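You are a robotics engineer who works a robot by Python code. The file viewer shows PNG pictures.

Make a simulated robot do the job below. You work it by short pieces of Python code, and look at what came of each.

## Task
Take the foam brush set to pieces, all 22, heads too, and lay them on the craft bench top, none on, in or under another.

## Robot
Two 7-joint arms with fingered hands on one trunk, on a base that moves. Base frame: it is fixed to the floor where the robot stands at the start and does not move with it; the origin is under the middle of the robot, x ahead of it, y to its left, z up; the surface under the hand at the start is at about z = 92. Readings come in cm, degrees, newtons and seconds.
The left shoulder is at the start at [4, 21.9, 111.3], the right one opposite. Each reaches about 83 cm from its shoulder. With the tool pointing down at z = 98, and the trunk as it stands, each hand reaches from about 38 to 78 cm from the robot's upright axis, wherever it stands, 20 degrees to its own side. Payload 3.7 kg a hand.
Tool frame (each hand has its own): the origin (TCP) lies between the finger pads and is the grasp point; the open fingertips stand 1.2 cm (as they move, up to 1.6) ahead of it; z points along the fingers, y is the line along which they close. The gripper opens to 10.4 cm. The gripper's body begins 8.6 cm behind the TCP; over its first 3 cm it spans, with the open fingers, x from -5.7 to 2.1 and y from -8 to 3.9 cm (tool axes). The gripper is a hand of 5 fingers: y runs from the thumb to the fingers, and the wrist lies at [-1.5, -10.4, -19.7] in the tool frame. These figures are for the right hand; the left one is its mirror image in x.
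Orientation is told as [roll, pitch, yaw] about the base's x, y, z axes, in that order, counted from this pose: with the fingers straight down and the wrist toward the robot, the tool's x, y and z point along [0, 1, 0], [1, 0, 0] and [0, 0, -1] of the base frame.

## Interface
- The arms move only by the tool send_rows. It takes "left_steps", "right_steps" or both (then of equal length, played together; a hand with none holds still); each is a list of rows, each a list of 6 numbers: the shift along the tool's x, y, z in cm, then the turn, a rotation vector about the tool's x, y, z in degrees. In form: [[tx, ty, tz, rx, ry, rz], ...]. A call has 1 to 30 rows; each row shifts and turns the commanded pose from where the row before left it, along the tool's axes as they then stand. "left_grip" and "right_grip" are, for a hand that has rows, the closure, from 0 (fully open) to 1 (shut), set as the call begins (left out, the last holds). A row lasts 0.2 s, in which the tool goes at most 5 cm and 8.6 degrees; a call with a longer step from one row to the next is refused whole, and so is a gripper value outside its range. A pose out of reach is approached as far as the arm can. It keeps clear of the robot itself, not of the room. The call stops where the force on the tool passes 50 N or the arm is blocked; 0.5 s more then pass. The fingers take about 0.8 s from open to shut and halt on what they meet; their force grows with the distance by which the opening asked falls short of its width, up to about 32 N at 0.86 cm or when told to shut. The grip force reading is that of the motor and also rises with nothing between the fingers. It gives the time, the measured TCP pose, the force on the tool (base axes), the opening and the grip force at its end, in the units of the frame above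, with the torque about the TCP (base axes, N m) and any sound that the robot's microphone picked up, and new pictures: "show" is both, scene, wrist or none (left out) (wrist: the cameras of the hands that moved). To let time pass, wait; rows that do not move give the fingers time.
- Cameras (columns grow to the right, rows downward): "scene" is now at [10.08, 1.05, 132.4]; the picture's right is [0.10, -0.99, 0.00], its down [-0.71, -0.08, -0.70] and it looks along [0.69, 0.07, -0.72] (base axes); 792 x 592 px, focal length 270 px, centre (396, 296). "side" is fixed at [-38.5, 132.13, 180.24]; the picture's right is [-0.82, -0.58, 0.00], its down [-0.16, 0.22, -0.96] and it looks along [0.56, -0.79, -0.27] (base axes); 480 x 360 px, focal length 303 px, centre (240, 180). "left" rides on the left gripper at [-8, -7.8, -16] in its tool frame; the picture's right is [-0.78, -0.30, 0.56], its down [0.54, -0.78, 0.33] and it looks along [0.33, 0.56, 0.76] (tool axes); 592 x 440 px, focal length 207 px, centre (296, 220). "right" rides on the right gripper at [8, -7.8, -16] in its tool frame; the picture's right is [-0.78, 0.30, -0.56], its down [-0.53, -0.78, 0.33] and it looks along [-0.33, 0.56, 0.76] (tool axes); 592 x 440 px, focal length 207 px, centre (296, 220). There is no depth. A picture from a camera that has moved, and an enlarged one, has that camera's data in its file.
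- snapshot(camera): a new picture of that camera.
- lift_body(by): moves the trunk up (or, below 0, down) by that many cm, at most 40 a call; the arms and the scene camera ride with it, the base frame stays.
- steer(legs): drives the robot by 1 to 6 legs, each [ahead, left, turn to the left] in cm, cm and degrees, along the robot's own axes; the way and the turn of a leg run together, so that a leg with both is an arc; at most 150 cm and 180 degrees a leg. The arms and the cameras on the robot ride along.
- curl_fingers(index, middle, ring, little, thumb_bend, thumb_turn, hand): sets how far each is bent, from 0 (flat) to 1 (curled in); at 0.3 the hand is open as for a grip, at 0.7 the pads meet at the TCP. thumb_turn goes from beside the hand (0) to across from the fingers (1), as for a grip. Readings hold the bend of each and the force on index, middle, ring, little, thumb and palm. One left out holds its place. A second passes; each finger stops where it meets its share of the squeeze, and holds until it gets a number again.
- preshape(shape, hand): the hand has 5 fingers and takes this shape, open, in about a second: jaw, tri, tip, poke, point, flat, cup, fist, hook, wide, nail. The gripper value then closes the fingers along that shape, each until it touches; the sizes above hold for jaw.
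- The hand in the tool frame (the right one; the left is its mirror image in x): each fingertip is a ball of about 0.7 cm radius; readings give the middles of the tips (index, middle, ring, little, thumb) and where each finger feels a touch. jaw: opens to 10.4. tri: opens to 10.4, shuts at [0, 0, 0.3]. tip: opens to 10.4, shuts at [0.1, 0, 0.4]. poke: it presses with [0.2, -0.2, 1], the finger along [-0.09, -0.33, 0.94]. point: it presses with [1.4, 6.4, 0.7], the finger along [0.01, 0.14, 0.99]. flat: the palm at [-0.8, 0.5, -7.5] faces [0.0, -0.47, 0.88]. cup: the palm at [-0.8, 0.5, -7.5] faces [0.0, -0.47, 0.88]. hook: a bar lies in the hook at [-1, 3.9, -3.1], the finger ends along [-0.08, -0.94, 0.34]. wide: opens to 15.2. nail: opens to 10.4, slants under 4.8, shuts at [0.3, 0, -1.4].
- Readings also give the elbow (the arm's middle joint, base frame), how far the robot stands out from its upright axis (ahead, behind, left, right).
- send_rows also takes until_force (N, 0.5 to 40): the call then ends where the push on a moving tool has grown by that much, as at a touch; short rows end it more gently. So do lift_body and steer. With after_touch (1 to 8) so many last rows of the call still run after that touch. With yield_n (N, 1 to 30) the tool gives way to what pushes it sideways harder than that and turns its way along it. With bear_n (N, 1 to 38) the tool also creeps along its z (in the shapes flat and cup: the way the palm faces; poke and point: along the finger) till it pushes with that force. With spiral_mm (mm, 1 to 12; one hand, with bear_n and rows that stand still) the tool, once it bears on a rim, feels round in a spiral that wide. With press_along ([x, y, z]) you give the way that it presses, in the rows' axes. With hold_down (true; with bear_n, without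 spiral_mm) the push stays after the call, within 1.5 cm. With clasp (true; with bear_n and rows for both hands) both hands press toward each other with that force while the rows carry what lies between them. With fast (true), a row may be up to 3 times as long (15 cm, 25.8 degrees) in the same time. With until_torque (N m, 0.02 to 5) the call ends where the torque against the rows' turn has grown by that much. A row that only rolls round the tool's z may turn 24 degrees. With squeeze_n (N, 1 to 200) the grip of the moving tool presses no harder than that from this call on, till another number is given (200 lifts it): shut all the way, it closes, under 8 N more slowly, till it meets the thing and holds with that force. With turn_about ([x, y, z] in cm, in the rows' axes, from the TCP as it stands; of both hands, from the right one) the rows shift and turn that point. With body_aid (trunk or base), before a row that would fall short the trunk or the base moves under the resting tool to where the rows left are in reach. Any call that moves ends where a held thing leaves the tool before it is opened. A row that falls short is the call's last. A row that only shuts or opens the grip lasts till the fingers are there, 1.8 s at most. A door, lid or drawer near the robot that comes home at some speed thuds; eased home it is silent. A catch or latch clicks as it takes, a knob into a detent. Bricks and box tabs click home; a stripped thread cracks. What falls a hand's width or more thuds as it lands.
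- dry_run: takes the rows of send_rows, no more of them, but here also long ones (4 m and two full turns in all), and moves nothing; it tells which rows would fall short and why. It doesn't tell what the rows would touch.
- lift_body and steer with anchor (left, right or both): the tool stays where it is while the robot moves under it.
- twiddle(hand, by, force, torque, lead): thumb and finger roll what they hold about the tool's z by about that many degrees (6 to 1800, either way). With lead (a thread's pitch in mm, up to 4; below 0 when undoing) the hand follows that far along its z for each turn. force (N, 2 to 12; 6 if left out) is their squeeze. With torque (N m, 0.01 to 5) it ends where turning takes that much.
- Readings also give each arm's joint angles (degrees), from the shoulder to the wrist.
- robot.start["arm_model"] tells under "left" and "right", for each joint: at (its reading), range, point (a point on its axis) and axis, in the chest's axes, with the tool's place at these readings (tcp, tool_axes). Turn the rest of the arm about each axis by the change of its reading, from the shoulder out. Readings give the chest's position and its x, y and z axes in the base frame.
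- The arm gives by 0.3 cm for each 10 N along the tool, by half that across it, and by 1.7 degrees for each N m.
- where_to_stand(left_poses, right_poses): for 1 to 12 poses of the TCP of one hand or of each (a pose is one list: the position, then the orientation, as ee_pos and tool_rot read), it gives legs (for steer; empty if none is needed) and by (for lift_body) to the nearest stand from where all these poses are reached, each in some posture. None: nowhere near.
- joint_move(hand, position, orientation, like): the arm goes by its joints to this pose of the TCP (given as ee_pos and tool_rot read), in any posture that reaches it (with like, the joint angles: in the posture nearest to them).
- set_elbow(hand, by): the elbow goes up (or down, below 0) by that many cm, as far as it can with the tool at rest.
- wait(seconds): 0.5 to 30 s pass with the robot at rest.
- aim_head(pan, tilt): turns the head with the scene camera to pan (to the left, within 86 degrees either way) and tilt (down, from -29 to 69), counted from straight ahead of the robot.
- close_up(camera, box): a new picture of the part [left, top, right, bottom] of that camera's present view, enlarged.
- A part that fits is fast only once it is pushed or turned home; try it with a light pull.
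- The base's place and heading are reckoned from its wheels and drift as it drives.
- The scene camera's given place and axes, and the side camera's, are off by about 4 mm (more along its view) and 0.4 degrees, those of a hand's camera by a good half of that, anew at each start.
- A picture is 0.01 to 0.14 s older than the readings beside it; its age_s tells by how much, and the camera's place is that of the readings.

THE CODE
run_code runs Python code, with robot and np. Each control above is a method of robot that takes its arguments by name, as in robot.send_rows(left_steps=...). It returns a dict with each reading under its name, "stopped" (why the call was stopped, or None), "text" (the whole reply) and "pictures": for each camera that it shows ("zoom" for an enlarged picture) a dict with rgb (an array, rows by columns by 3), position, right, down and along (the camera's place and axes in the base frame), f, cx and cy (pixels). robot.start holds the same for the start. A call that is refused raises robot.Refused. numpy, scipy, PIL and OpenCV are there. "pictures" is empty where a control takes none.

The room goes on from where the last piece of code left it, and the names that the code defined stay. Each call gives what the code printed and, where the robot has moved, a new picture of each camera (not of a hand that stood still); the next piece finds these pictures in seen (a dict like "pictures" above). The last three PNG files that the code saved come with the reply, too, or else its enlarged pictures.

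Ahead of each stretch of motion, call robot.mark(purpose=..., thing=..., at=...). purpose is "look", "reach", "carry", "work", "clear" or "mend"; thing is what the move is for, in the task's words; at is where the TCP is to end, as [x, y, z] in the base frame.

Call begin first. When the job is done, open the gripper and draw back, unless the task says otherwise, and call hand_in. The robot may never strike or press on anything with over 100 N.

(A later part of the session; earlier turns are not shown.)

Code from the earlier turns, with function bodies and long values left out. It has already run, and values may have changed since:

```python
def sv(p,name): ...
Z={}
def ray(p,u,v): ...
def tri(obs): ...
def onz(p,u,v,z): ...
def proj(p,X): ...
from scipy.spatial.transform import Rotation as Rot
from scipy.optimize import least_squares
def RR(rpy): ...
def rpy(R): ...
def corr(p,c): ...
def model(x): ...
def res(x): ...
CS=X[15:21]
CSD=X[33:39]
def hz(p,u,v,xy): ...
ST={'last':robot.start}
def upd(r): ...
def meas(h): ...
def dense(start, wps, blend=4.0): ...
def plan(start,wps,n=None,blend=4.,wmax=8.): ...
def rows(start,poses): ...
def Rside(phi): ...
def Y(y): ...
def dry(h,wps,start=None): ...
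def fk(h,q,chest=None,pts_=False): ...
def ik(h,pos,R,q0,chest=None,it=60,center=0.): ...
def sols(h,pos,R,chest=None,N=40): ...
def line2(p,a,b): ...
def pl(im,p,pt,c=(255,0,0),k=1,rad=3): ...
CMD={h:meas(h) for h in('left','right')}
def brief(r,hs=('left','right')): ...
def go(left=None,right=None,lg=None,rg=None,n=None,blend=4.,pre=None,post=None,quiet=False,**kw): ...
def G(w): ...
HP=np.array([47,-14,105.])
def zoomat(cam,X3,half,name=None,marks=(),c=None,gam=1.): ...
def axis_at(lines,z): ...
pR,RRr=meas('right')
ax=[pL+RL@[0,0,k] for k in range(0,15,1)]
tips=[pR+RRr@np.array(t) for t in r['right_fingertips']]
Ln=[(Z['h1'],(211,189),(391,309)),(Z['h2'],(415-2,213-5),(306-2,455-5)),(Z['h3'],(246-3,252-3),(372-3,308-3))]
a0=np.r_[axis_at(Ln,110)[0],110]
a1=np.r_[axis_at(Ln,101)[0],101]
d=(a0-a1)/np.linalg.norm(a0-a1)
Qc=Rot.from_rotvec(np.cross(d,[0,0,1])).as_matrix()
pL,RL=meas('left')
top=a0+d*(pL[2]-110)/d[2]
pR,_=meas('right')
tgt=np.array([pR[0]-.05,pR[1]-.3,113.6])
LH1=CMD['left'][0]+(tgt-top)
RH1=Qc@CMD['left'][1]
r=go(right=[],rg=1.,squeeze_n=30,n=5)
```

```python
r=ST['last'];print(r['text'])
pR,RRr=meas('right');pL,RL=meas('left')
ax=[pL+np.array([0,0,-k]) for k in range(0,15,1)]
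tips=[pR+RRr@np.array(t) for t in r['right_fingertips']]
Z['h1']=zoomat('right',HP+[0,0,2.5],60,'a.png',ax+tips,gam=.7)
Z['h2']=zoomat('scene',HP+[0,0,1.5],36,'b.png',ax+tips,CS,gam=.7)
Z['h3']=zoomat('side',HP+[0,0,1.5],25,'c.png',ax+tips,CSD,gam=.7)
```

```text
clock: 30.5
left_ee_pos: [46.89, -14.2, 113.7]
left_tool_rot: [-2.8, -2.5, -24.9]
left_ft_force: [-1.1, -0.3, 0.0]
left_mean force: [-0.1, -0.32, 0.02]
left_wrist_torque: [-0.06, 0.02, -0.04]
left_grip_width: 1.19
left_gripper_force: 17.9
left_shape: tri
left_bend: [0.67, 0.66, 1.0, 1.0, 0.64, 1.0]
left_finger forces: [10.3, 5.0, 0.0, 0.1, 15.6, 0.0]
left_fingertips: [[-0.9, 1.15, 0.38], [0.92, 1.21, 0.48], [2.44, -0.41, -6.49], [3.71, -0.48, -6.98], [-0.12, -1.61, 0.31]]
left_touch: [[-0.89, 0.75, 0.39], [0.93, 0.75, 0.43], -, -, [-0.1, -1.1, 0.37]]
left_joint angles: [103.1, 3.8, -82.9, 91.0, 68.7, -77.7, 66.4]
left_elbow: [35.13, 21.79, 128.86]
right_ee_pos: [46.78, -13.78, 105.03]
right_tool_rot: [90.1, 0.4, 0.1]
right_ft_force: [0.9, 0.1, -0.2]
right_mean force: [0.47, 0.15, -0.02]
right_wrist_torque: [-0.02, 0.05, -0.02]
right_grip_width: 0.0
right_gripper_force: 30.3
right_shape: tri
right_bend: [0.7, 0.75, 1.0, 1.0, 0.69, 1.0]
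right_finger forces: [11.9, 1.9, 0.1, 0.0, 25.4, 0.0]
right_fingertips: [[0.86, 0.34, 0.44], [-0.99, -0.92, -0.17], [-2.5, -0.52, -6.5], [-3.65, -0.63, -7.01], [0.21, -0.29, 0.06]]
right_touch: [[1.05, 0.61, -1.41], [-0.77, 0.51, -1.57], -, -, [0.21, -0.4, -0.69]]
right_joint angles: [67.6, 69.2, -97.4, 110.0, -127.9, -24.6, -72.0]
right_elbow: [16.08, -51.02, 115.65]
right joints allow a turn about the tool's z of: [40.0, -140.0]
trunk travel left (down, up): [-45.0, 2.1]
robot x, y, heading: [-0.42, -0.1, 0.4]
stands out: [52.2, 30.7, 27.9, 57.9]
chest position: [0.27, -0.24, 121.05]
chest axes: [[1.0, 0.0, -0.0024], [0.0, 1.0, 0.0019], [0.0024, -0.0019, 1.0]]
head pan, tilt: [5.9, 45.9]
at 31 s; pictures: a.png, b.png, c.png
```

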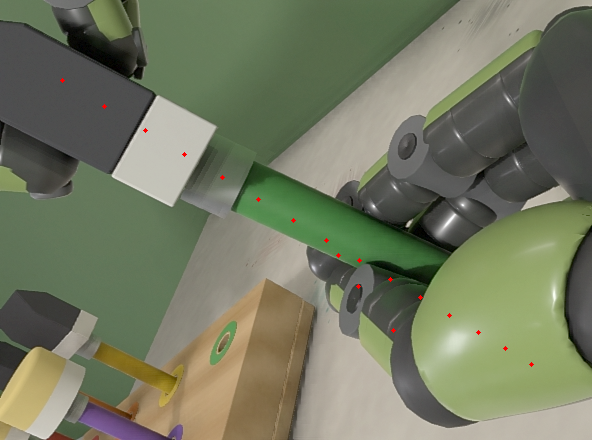

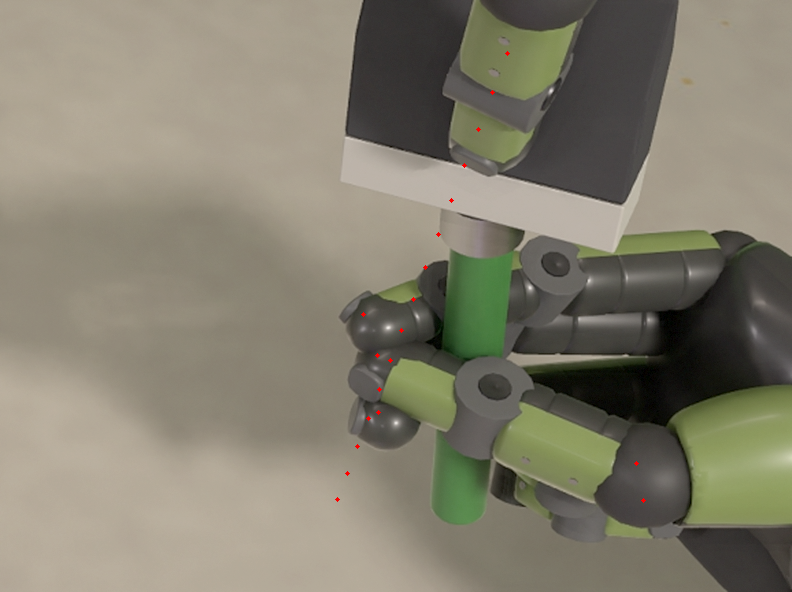

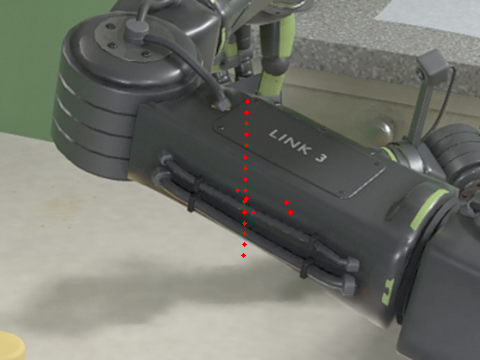

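```python
Ln=[(Z['h1'],(247,187),(400,258)),(Z['h2'],(480-4,260-6),(459-4,505-6))]
a0=np.r_[axis_at(Ln,109)[0],109];a1=np.r_[axis_at(Ln,101)[0],101];d=(a0-a1)/np.linalg.norm(a0-a1);print(a0,a1,d)
robot.mark(purpose='work',thing='head of the green foam brush',at=(LH1+d*3).tolist())
r=go(left=[(LH1+d*1.2,RH1,.3)],until_force=16);brief(r,['right']);print(r['right_touch'])
z=zoomat('right',HP+[0,0,5],70,'a.png');z=zoomat('scene',HP+[0,0,1.5],36,'b.png',c=CS,gam=.7)
```

```text
[ 46.67 -14.91 109.  ] [ 46.77 -16.7  101.  ] [-0.01  0.22  0.98]
!! left off by [-0.14 -0.09 -0.28]
t 32.0 stopped None
  left [46.8, -13.91, 114.52] [-2.8, -2.4, -24.8] F [-1.0, -2.4, -8.7] T [-0.07, 0.01, 0.06] w 1.17 17.5 [9.2, 4.5, 0.0, 0.0, 14.4, 0.0] el [34.56, 22.27, 129.75] q [104.   4. -83.  91.  70. -78.  66.]
  > left joints allow a turn about the tool's z of: [120.0, -70.0]
t 32.0 stopped None
  right [46.78, -13.52, 105.42] [90.3, 0.1, 0.2] F [2.1, 2.3, 8.6] T [-0.15, 0.12, 0.0] w 0.0 30.0 [15.9, 0.7, 0.0, 0.0, 2.2, 0.0] el [15.85, -50.76, 116.13] q [  68.   69.  -97.  110. -128.  -24.  -72.]
  > left joints allow a turn about the tool's z of: [120.0, -70.0]
[[1.07, 0.56, -1.56], [-0.59, 0.35, -1.61], None, None, [0.17, -0.72, -2.01]]
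at 32 s; pictures: scene, right, left, side, a.png, b.png
```

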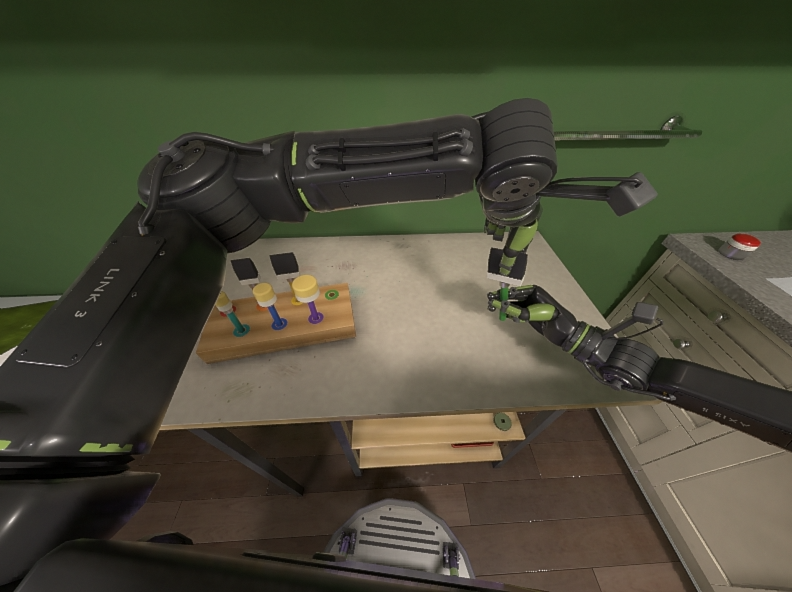

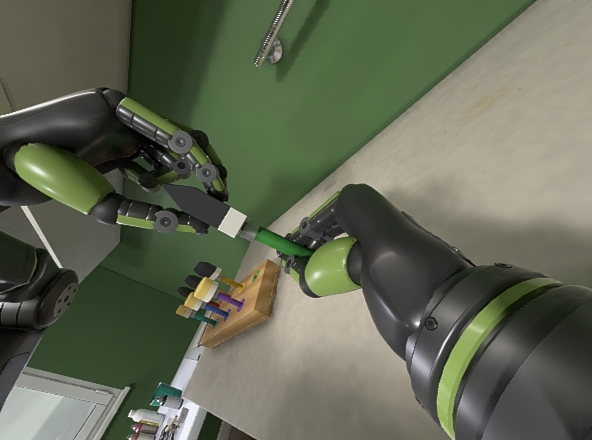

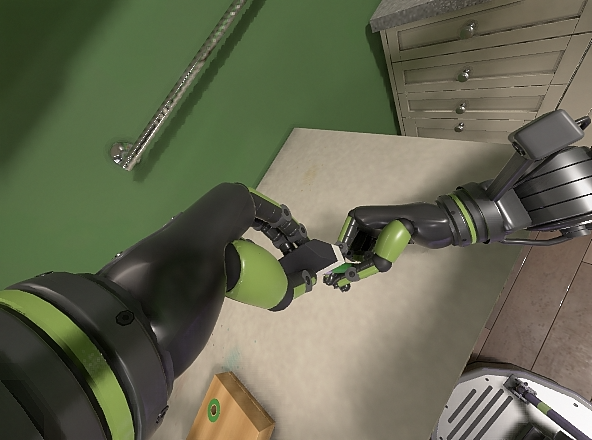

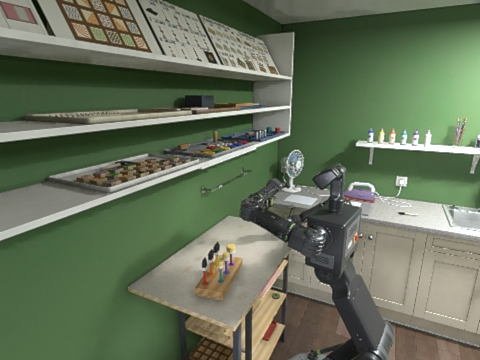

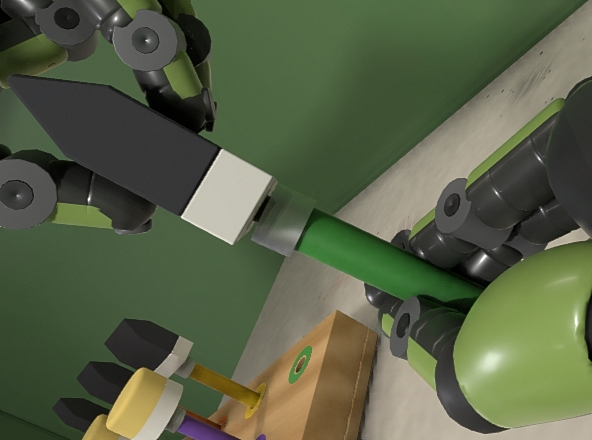

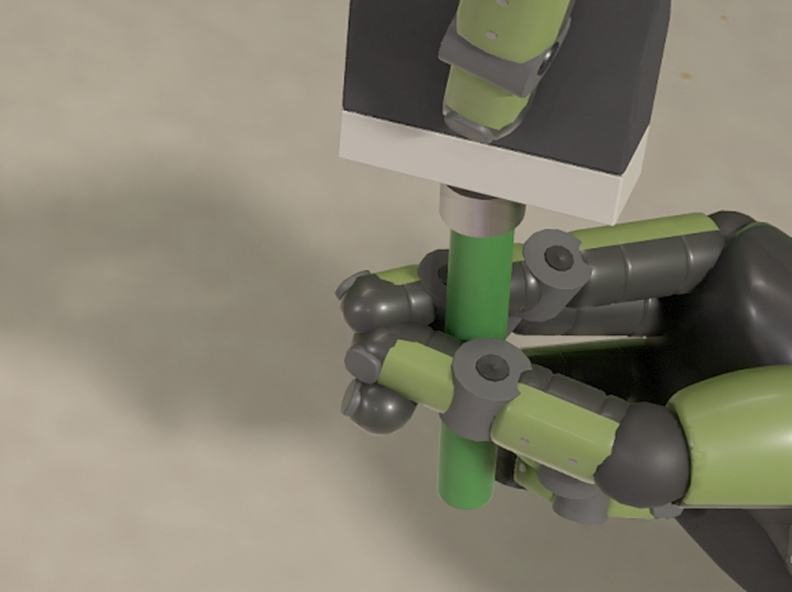

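```python
r=go(left=[(LH1+d*3.0,RH1,.35)],until_force=10);brief(r,['right']);print(r['right_touch'])
z=zoomat('right',HP+[0,0,6],70,'a.png');z=zoomat('scene',HP+[0,0,3.5],36,'b.png',c=CS,gam=.7)
```

```text
t 33.9 stopped None
  left [46.94, -13.54, 116.52] [-2.6, -2.5, -24.9] F [0.5, -0.1, 1.1] T [0.0, -0.02, 0.02] w 1.2 18.0 [9.2, 6.2, 0.1, 0.1, 15.4, 0.0] el [34.46, 22.44, 130.45] q [106.   4. -81.  90.  72. -79.  64.]
  > left joints allow a turn about the tool's z of: [110.0, -70.0]
  > heard: pop
t 33.9 stopped None
  right [46.75, -13.74, 104.98] [90.1, 0.1, 0.2] F [-0.6, 0.7, -1.3] T [0.0, 0.03, -0.02] w 0.0 30.1 [14.0, 3.1, 0.0, 0.0, 6.8, 0.0] el [16.25, -50.8, 115.93] q [  67.   69.  -97.  110. -128.  -25.  -72.]
  > left joints allow a turn about the tool's z of: [110.0, -70.0]
  > heard: pop
[[1.03, 0.4, -1.75], [-0.79, 0.57, -1.79], None, None, [0.2, -0.81, -2.0]]
at 34 s; pictures: scene, right, left, side, a.png, b.png
```

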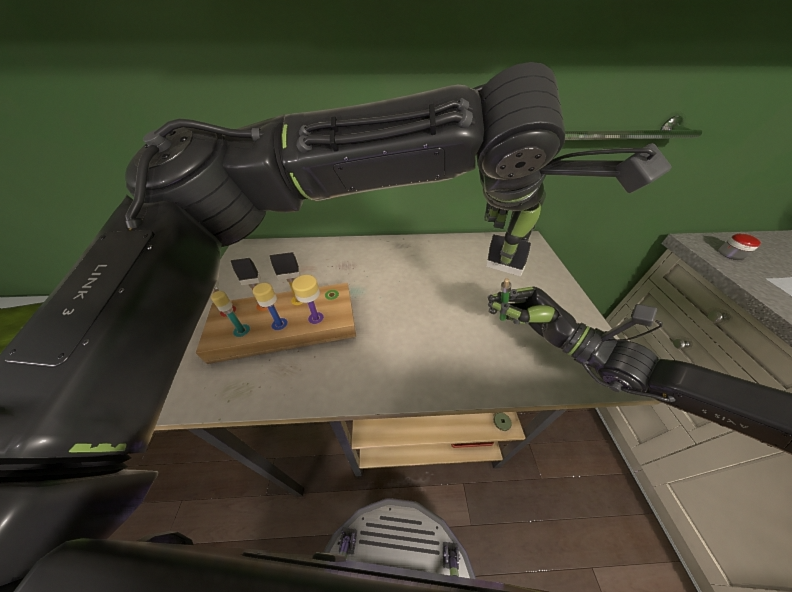

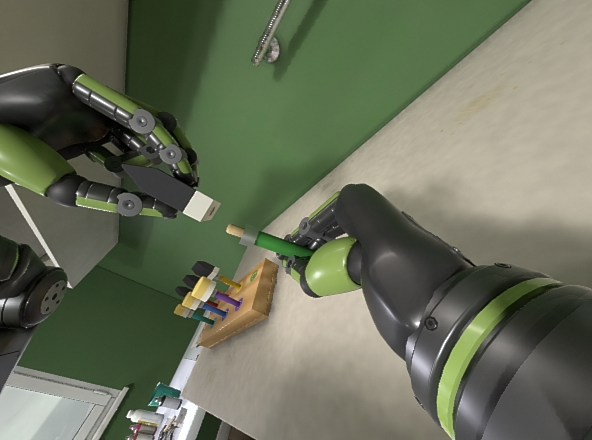

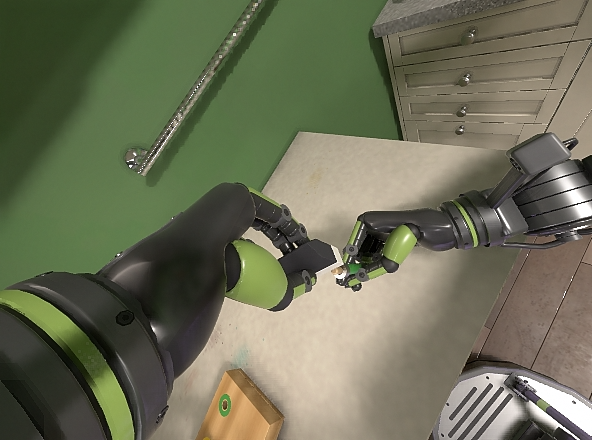

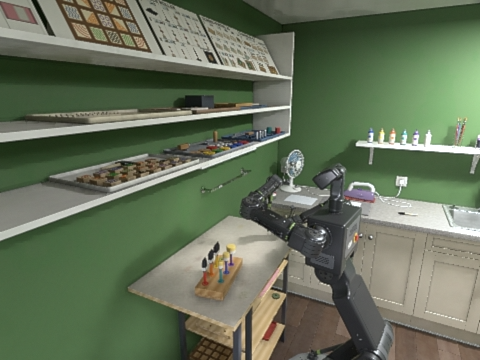

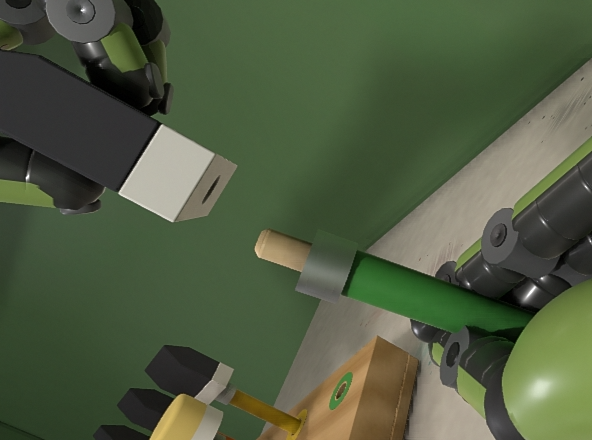

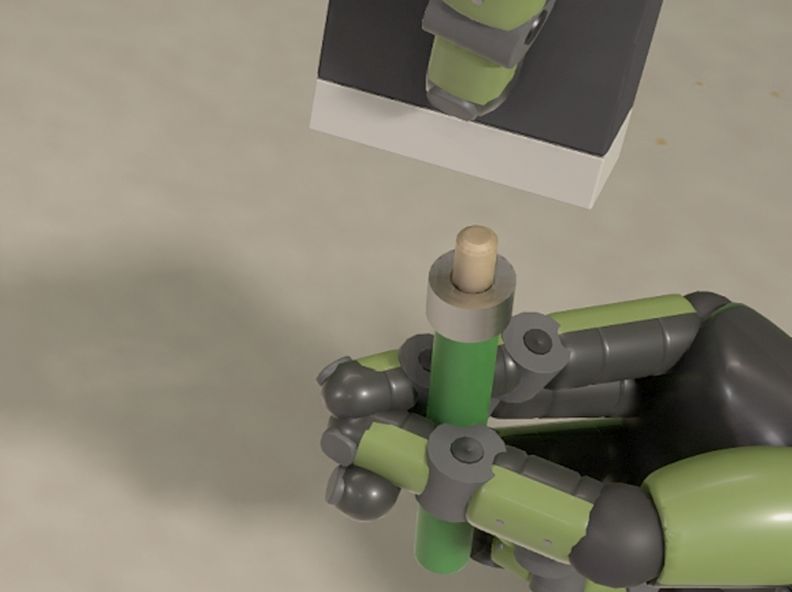

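```python
za=zoomat('right',HP+[0,0,6],70);zb=zoomat('scene',HP+[0,0,3.5],36,c=CS)
def sh(p,du,dv):
    q=dict(p);q['cx']=p['cx']+du;q['cy']=p['cy']+dv;return q
zb=sh(zb,4,6)
cA,e=tri([(za,175,222),(zb,591,208)]);print(cA,e)
cB,e=tri([(za,207,216),(zb,311,128)]);print(cB,e)
cC,e=tri([(za,120,191),(zb,604,156)]);print(cC,e)
cD,e=tri([(za,214,152),(zb,621,160)]);print(cD,e)
# rigid fit of the white base
def box(x):
    R=Rot.from_euler('xyz',x[3:6],degrees=True).as_matrix();w,t,h=x[6:9]
    return lambda a,b,c:x[:3]+R@np.array([a*t/2,b*w/2,c*h])
ob=[(za,(-1,-1,0),175,222),(za,(-1,1,0),207,216),(za,(1,-1,0),214,152),(za,(1,1,0),237,165),(za,(-1,-1,1),120,191),(za,(1,-1,1),162,124),(zb,(-1,-1,0),591,208),(zb,(-1,1,0),311,128),(zb,(-1,-1,1),604,156),(zb,(-1,1,1),317,78)]
o=least_squares(lambda x:np.concatenate([proj(p,box(x)(*k))-[u,v] for p,k,u,v in ob]),[47,-14,113,0,0,-25,5.5,1.8,1.25]);print(o.x,np.abs(o.fun).max())
pL,RL=meas('left');Rh=Rot.from_euler('xyz',o.x[3:6],degrees=True).as_matrix()
hb=RL.T@(o.x[:3]-pL);hn=RL.T@Rh[:,2];print('foot in tool',hb,'normal',hn)
pR,RRr=meas('right')
tp,e=tri([(za,260,242),(zb,477,238)]);print('peg top',tp,e)
cc,e=tri([(za,327,266),(zb,471,295)]);print('collar',cc,e)
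Ln=[(za,(260,242),(440,297)),(zb,(477,238),(441,555))]
a0=np.r_[axis_at(Ln,109)[0],109];a1=np.r_[axis_at(Ln,101)[0],101];d=(a0-a1)/np.linalg.norm(a0-a1);print(a0,a1,d)
dT=RRr.T@d;ccT=RRr.T@(cc-pR);print('tool',dT,ccT,RRr.T@(tp-pR))
```

```text
[ 44.58 -15.83 113.49] [0.07, 0.07]
[ 47.17 -10.97 112.96] [0.06, 0.06]
[ 44.64 -15.68 114.72] [0.08, 0.08]
[ 46.   -16.68 113.61] [0.04, 0.04]
[ 46.62 -13.78 113.26  -5.46  -1.43 -28.35   5.55   1.6    1.22] 4.3703594824832805
foot in tool [-0.2  -0.33  3.26] normal [ 0.05  0.02 -1.  ]
peg top [ 45.73 -14.45 111.6 ] [0.01, 0.01]
collar [ 45.89 -14.85 109.92] [0.01, 0.01]
[ 46.13 -15.09 109.  ] [ 47.41 -17.05 101.  ] [-0.15  0.24  0.96]
tool [ 0.96 -0.15  0.24] [ 4.94 -0.87 -1.1 ] [ 6.62 -1.03 -0.69]
at 34 s; pictures: 084_zoom.png, 086_zoom.png
```

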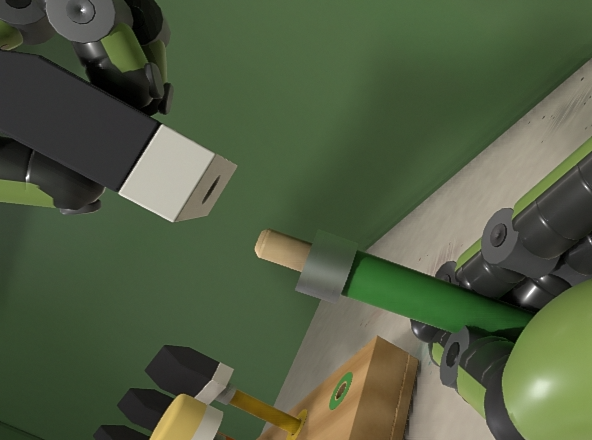

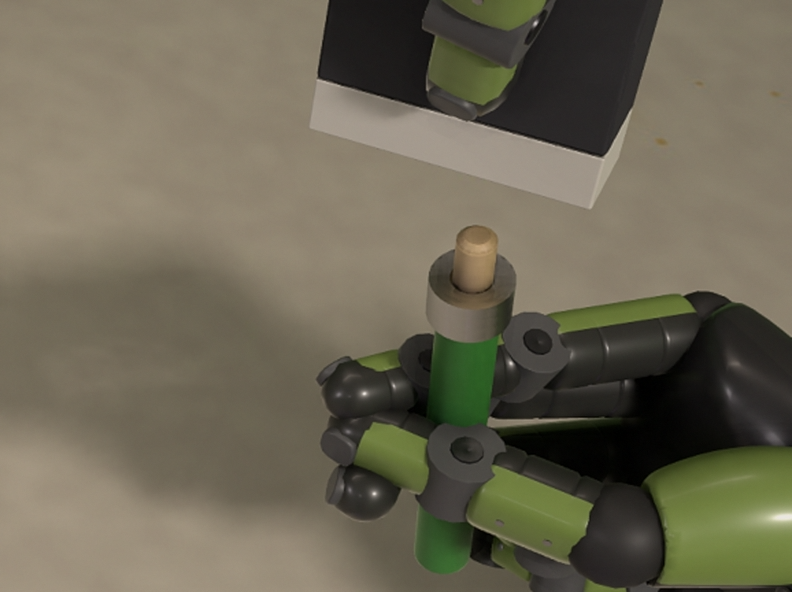

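```python
def align(a,b):
    a=np.array(a,float);b=np.array(b,float);a/=np.linalg.norm(a);b/=np.linalg.norm(b);c=np.cross(a,b);s_=np.linalg.norm(c)
    return Rot.from_rotvec(c/s_*np.arctan2(s_,a@b)).as_matrix() if s_>1e-9 else np.eye(3)
ZT=92.03
Rp=align(Y(-30)@hn,[0,0,1])@Y(-30);print(rpy(Rp))
sp=np.array([63,-11,ZT])-Rp@hb;print(sp)
H2=np.array([47,-22,105.])
W=[(np.array([55,-12,116.]),Rp,3.5),(sp+[0,0,8],Rp,3.5),(sp+[0,0,.9],Rp,2.)]
dry('left',W+[(sp,Rp)])
robot.mark(purpose='carry',thing='head of the green foam brush',at=sp.tolist())
r=go(left=W,right=[(H2,Rside(90),2.)],post={'right':3})
z=zoomat('scene',sp,30,'b.png',c=CS,gam=.8)
```

```text
[  2.94  -1.39 -30.04]
[ 63.24 -11.1   95.31]
every row is in reach
left fingertips at the last pose, as now bent (base frame): [[63.7, -12.4, 95.1], [64.7, -10.9, 95.1], [63.8, -8.9, 102.0], [64.3, -7.9, 102.5], [61.8, -10.3, 95.0]]
t 36.9 stopped None
  left [63.22, -11.1, 96.22] [2.8, -1.6, -30.1] F [-0.2, 0.1, -0.1] T [-0.03, -0.02, 0.0] w 1.2 18.8 [9.2, 6.0, 0.0, 0.0, 15.3, 0.1] el [35.27, 17.93, 118.36] q [ 84.  -4. -90.  52.  63. -53.  32.]
  right [46.84, -21.99, 105.03] [90.1, 0.0, 0.2] F [0.5, 0.7, 0.0] T [0.02, 0.0, -0.01] w 0.0 29.7 [12.5, 3.7, 0.0, 0.1, 8.2, 0.0] el [13.24, -52.43, 118.22] q [  73.   76. -105.  102. -144.  -37.  -54.]
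  > left joints allow a turn about the tool's z of: [40.0, -50.0]
  > right joints allow a turn about the tool's z of: [20.0, -110.0]
at 37 s; pictures: scene, right, left, side, b.png
```

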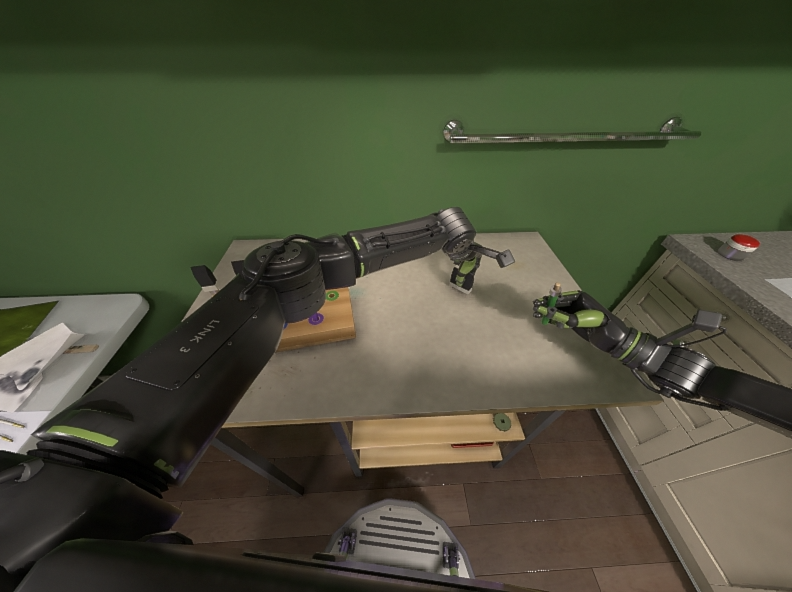

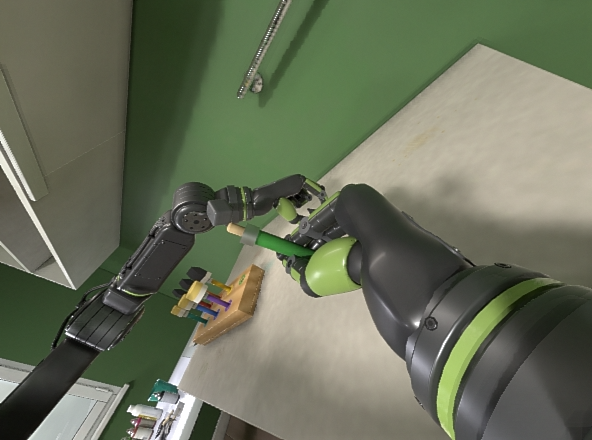

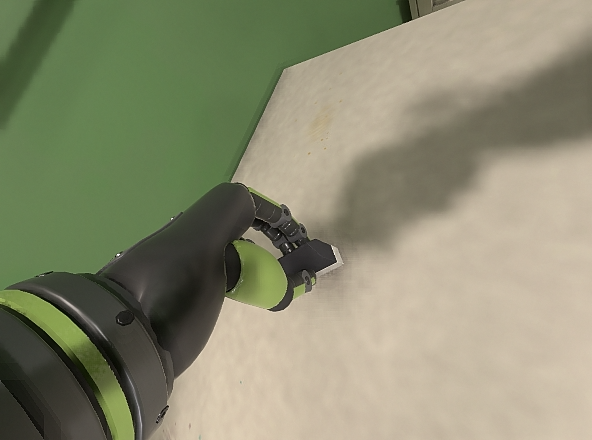

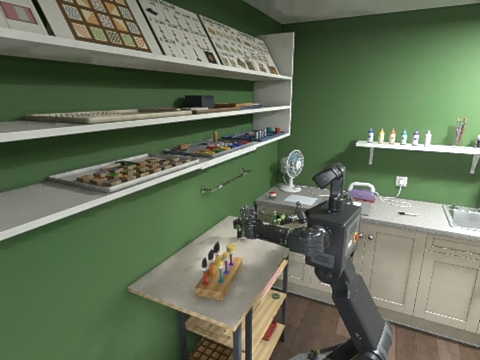

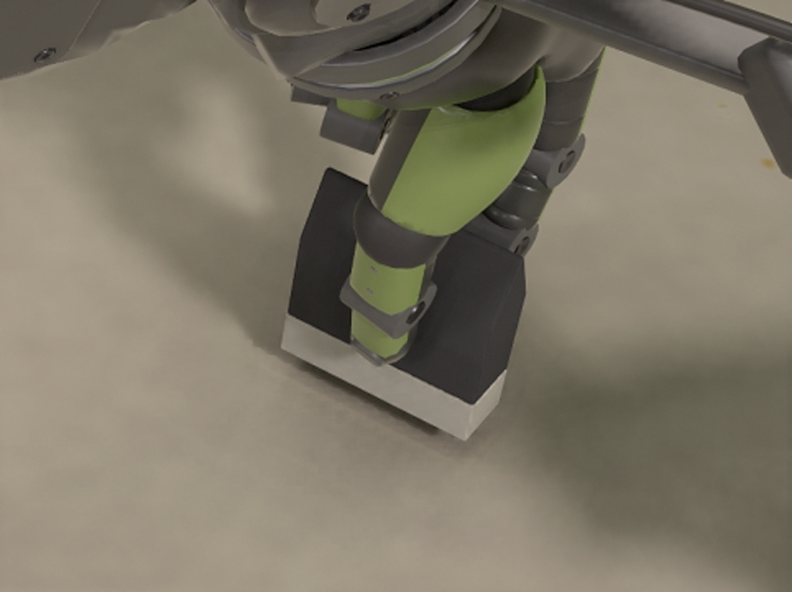

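```python
r=go(left=[(sp+[0,0,-.5],Rp,.35)],until_force=2.5)
robot.mark(purpose='clear',thing='head of the green foam brush',at=(sp+[0,0,6]).tolist())
r=go(left=[],lg=G(3.4))
pR,RRr=meas('right');ctr=pR+RRr@ccT
mk=[ctr+RRr@dT*k for k in np.arange(-8,2.1,1)]
za=zoomat('right',ctr-[0,0,1.5],45,'a.png',mk);zb=zoomat('scene',ctr-[0,0,3],30,'b.png',mk,CS,.8)
z=zoomat('scene',sp,30,'c.png',c=CS,gam=.8)
```

```text
t 38.8 stopped stopped in row 6 (left hand): the force on the tool changed by as much as was asked; the commanded pose now lies on the row's line, as far along as the tool got
  left [63.18, -11.06, 95.22] [2.8, -1.6, -30.1] F [0.0, 0.3, 2.1] T [0.03, 0.01, -0.03] w 1.24 18.2 [10.0, 6.7, 0.1, 0.1, 16.5, 0.1] el [35.24, 17.7, 117.58] q [ 83.  -4. -91.  50.  62. -52.  32.]
  > left joints allow a turn about the tool's z of: [30.0, -50.0]
  > stopped in row 6 (left hand): the force on the tool changed by as much as was asked; the commanded pose now lies on the row's line, as far along as the tool got
t 40.3 stopped None
  left [63.16, -11.02, 95.2] [2.8, -1.6, -30.1] F [-0.1, 0.0, -0.1] T [0.0, 0.0, 0.0] w 3.47 0.1 [0.0, 0.1, 0.0, 0.0, 0.0, 0.0] el [35.12, 17.85, 117.48] q [ 83.  -4. -91.  51.  62. -52.  32.]
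  > left joints allow a turn about the tool's z of: [30.0, -50.0]
at 40 s; pictures: scene, left, side, a.png, b.png, c.png
```

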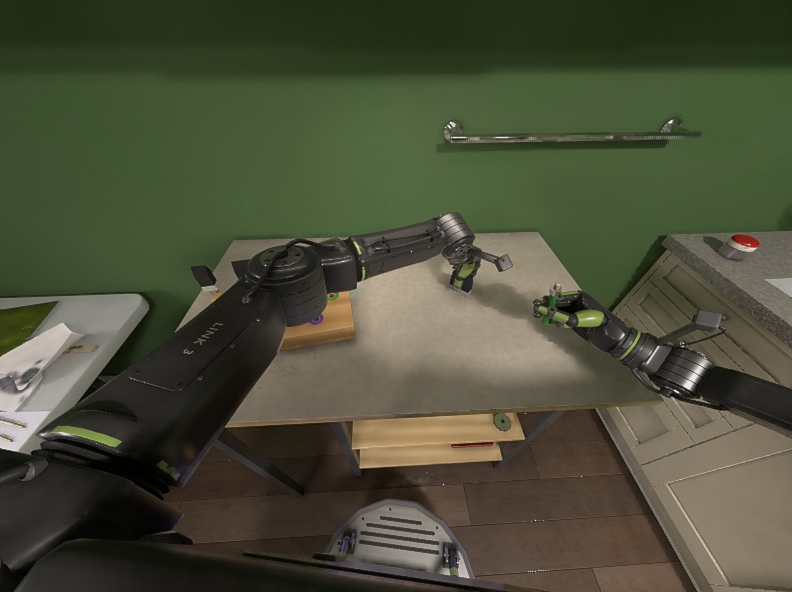

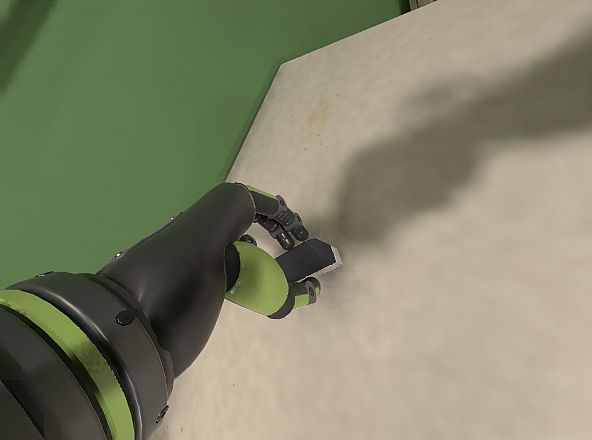

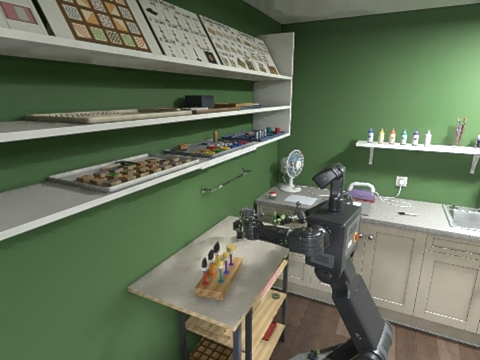

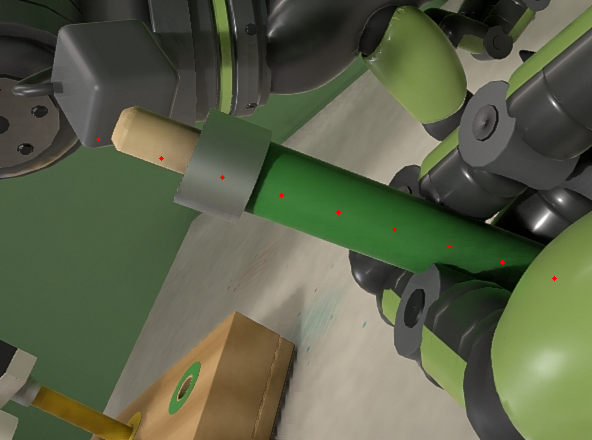

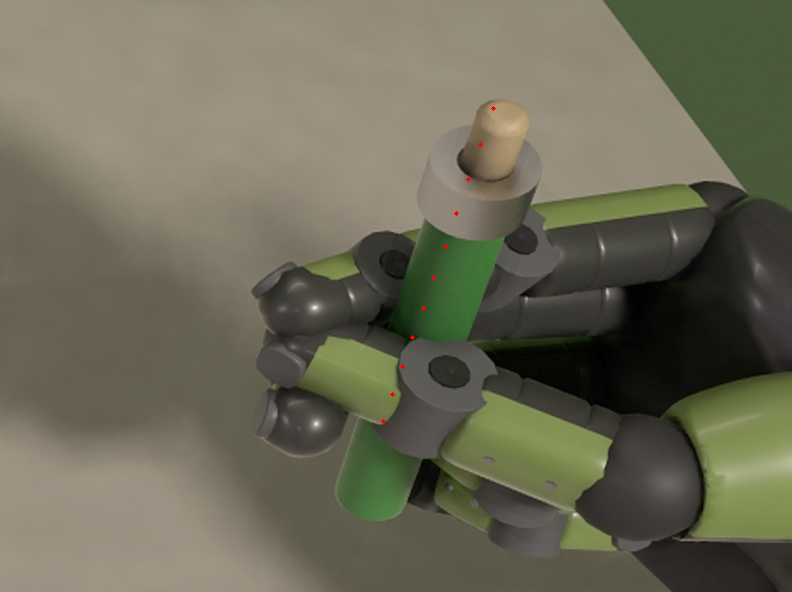

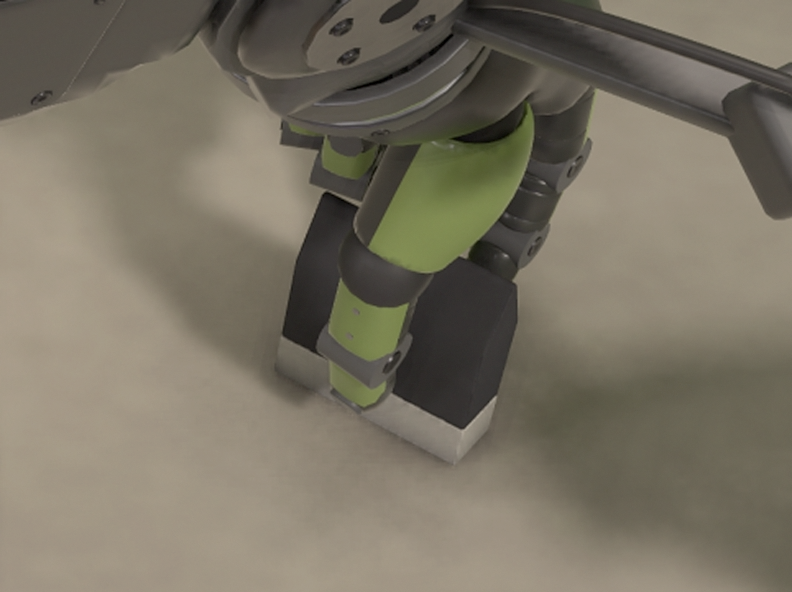

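```python
zb2=sh(zb,zb['f']*.0018,zb['f']*.0027)
cc,e=tri([(za,223,166),(zb2,480,183)]);print('collar',cc,e)
tp,e=tri([(za,120,128),(zb2,503,115)]);print('peg',tp,e)
Ln=[(za,(120,128),(400,225)),(zb2,(503,115),(371,492))]
a0=np.r_[axis_at(Ln,109)[0],109];a1=np.r_[axis_at(Ln,101)[0],101];d=(a0-a1)/np.linalg.norm(a0-a1);print(a0,a1,d)
Rc=align([0,0,1],d)@Y(-35);print(rpy(Rc))
pc=cc-Rc@np.array([0,.1,.5])
W=[(CMD['left'][0]+[0,0,5.5],CMD['left'][1],2.5,2.),(np.array([57,-15,113.]),Y(-33),4.),(pc+d*6,Rc,3.,2.),(pc+d*2.6,Rc,2.)]
dry('left',W+[(pc,Rc)])
robot.mark(purpose='reach',thing='collar of the green foam brush',at=pc.tolist())
r=go(left=W)
pR,RRr=meas('right');pL,RL=meas('left')
tips=[pL+RL@np.array(t) for t in r['left_fingertips']]+[pR+RRr@np.array(t) for t in r['right_fingertips']]
mk=[cc+d*k for k in(-.55,.55,1.7)]+tips
za=zoomat('right',cc+[0,0,1.5],60,'a.png',mk);zb=zoomat('scene',cc,32,'b.png',mk,CS,.8);zl=zoomat('left',cc+[0,0,1],37,'c.png',mk)
```

```text
collar [ 46.08 -23.23 110.03] [0.04, 0.04]
peg [ 45.93 -22.86 111.71] [0.01, 0.01]
[ 46.27 -23.49 109.  ] [ 47.26 -25.32 101.  ] [-0.12  0.22  0.97]
[ -6.64 -13.04 -34.24]
every row is in reach
left fingertips at the last pose, as now bent (base frame): [[47.5, -25.3, 110.8], [48.5, -23.9, 110.5], [46.2, -19.6, 115.5], [46.7, -18.5, 115.9], [44.0, -21.9, 109.6]]
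t 43.4 stopped None
  left [45.76, -22.67, 112.98] [-6.5, -12.8, -34.2] F [0.2, 0.1, 0.2] T [0.01, -0.03, 0.03] w 3.47 0.1 [0.0, 0.1, 0.1, 0.0, 0.0, 0.0] el [34.42, 17.74, 129.14] q [104.  -3. -89.  89.  61. -61.  71.]
  > left joints allow a turn about the tool's z of: [100.0, -60.0]
at 43 s; pictures: scene, left, side, a.png, b.png, c.png
```

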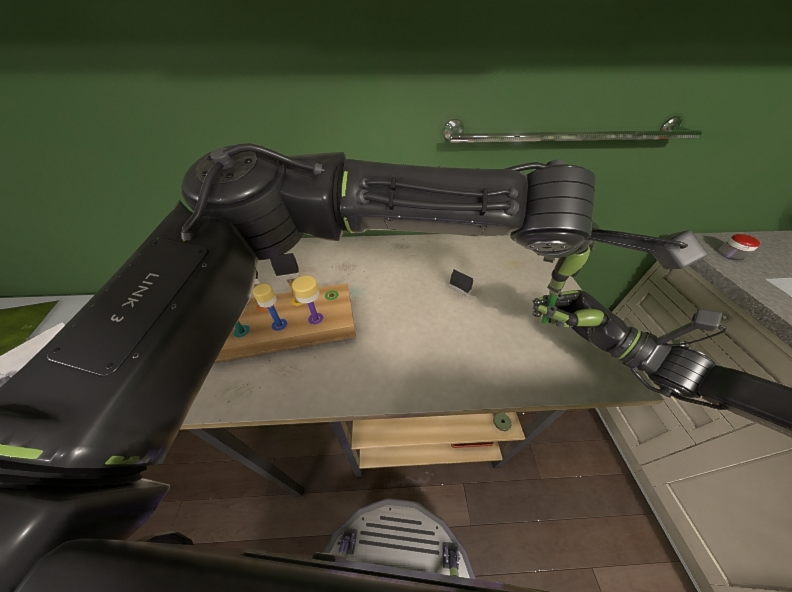

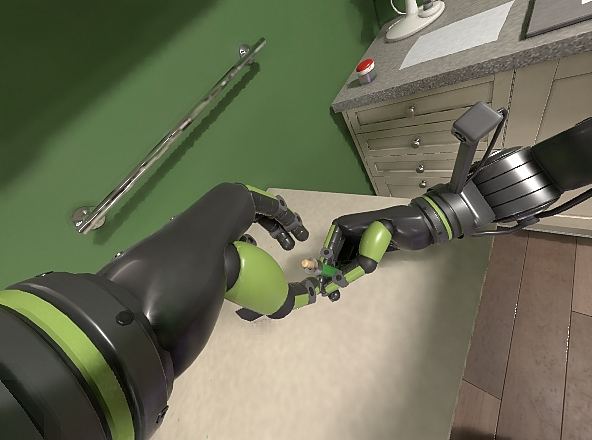

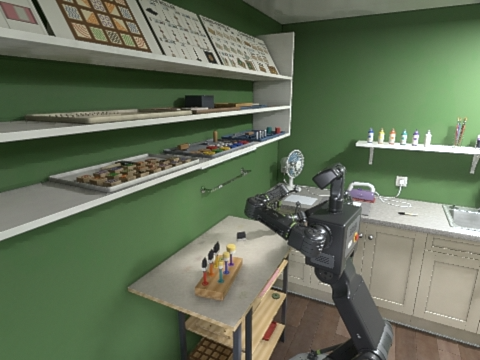

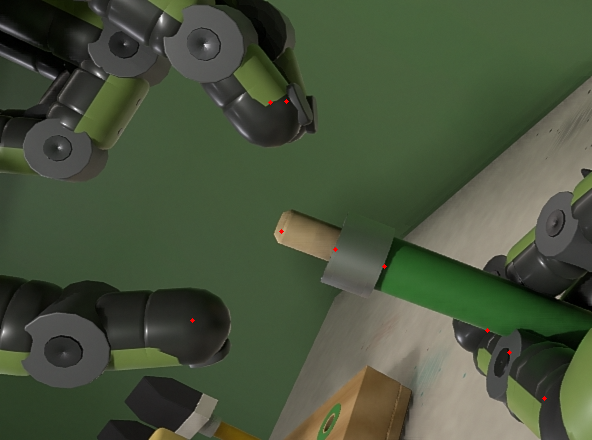

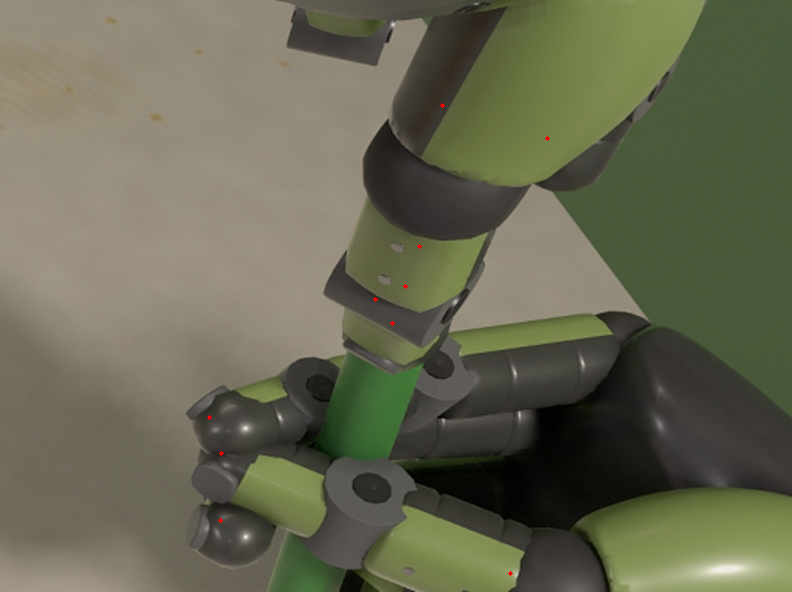

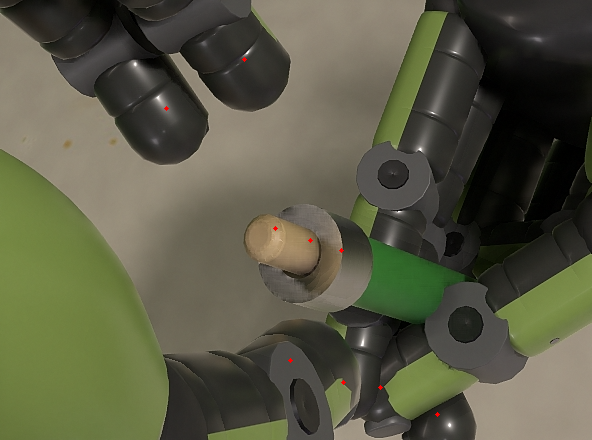

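```python
c2,e=tri([(sh(za,0,6),360,256),(sh(zl,-1,9),317,259)]);print(c2,cc,e,Rc.T@(c2-cc))
cc2=(c2*2+cc)/3
pc=cc2-Rc@np.array([0,.1,.5])+(CMD['left'][0]-meas('left')[0])
r=go(left=[(pc,Rc,1.2)],lg=G(2.9))
r=go(left=[],lg=1.,squeeze_n=7,n=4);print(r['left_fingertips'],r['left_touch']);brief(r,['right'])
za=zoomat('right',cc+[0,0,1],50,'a.png');zl=zoomat('left',cc,37,'c.png')
```

```text
[ 46.24 -23.11 110.03] [ 46.08 -23.23 110.03] [0.07, 0.07] [ 0.19  0.06 -0.01]
t 44.5 stopped None
  left [45.99, -22.99, 110.48] [-6.4, -12.8, -34.2] F [0.6, -0.2, 0.5] T [-0.01, 0.01, -0.02] w 2.91 0.0 [0.1, 0.1, 0.1, 0.1, 0.1, 0.0] el [35.24, 17.81, 127.6] q [101.  -4. -91.  89.  58. -60.  72.]
  > left joints allow a turn about the tool's z of: [100.0, -60.0]
t 46.6 stopped None
  left [46.0, -22.99, 110.49] [-6.4, -12.8, -34.2] F [1.6, -0.1, -0.3] T [0.02, -0.03, 0.01] w 0.96 5.6 [3.0, 4.1, 0.0, 0.0, 5.1, 0.1] el [35.24, 17.81, 127.6] q [101.  -4. -91.  89.  58. -60.  72.]
  > left joints allow a turn about the tool's z of: [100.0, -60.0]
[[-0.83, 1.21, 0.35], [0.81, 1.2, 0.35], [2.59, -0.56, -6.37], [3.59, -0.69, -6.93], [-0.1, -1.22, 0.15]] [[-0.43, 0.82, 0.4], [0.64, 0.77, 0.39], None, None, [-0.17, -0.67, 0.31]]
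t 46.6 stopped None
  right [46.83, -21.97, 105.03] [90.1, 0.0, 0.2] F [-0.2, 0.5, -0.1] T [-0.01, -0.04, 0.0] w 0.0 29.9 [10.2, 2.3, 2.9, 0.0, 7.6, 0.0] el [13.0, -52.15, 118.19] q [  74.   76. -105.  102. -144.  -37.  -54.]
  > left joints allow a turn about the tool's z of: [100.0, -60.0]
at 47 s; pictures: scene, left, side, a.png, c.png
```

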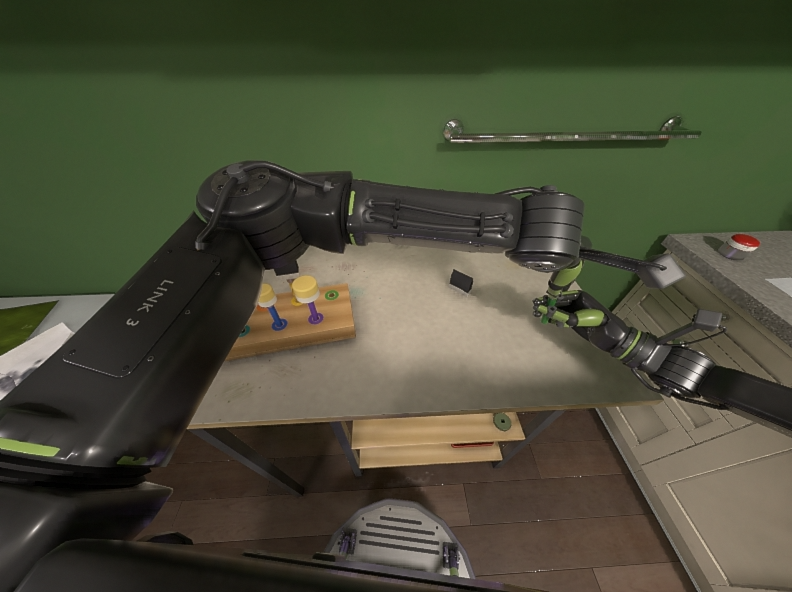

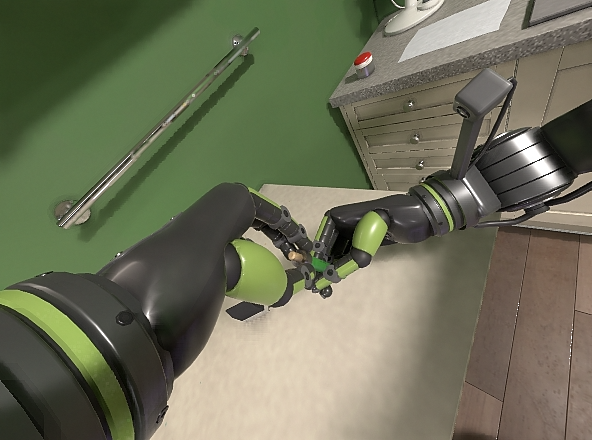

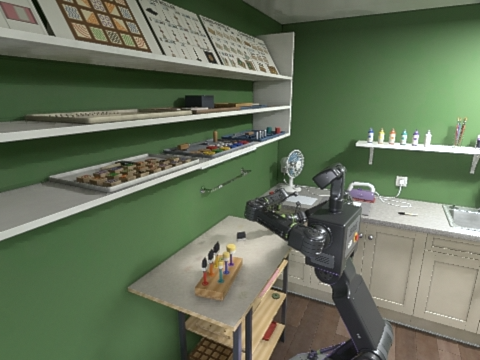

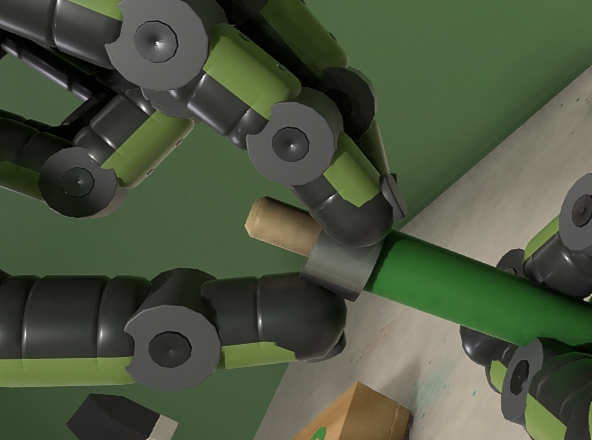

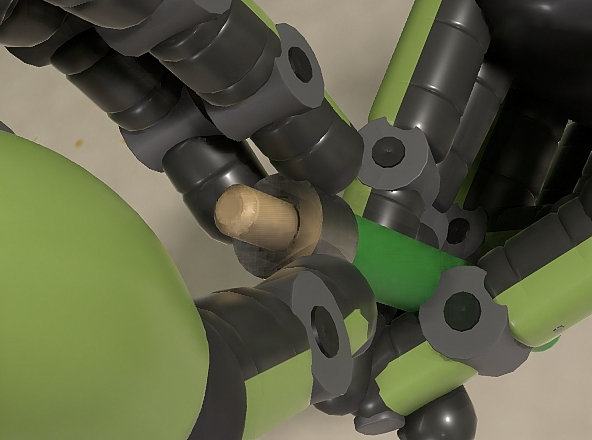

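```python
robot.mark(purpose='work',thing='collar of the green foam brush',at=(pc+d*3.2).tolist())
r=go(left=[(pc+d*3.2,Rc,.6)],until_force=6);print(r['left_fingertips'],r['left_touch']);brief(r,['right']);print(r['right_touch'],r['right_fingertips'])
za=zoomat('right',cc+[0,0,1],65,'a.png');zl=zoomat('left',cc+d*3,37,'c.png');zb=zoomat('scene',cc-[0,0,3],32,'b.png',(),CS,.8)
```

```text
t 48.4 stopped None
  left [45.49, -22.15, 113.56] [-6.4, -12.8, -34.2] F [-0.5, 0.8, -0.6] T [0.01, 0.0, 0.0] w 0.86 7.7 [2.7, 4.2, 0.0, 0.0, 6.0, 0.0] el [34.64, 18.56, 129.47] q [104.  -2. -89.  90.  61. -62.  71.]
  > left joints allow a turn about the tool's z of: [100.0, -60.0]
[[-0.91, 1.1, 0.48], [0.81, 1.2, 0.35], [2.5, -0.36, -6.43], [3.63, -0.66, -7.02], [-0.09, -1.04, 0.28]] [[-0.52, 0.73, 0.39], [0.65, 0.85, 0.39], None, None, [-0.1, -0.62, 0.3]]
t 48.4 stopped None
  right [46.85, -22.0, 105.03] [90.1, 0.1, 0.2] F [0.4, -0.1, 0.6] T [-0.04, 0.04, 0.01] w 0.0 29.5 [10.4, 2.4, 0.0, 0.0, 7.5, 0.0] el [13.1, -51.95, 118.44] q [  73.   76. -105.  101. -144.  -37.  -54.]
  > left joints allow a turn about the tool's z of: [100.0, -60.0]
[[1.07, 0.53, -1.77], [-0.98, 0.63, -1.91], None, None, [0.26, -0.69, -1.96]] [[0.82, 0.13, 0.42], [-1.02, -0.95, -0.19], [-2.4, -0.36, -6.58], [-3.73, -0.62, -7.06], [0.21, -0.25, 0.06]]
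at 48 s; pictures: scene, left, side, a.png, c.png, b.png
```

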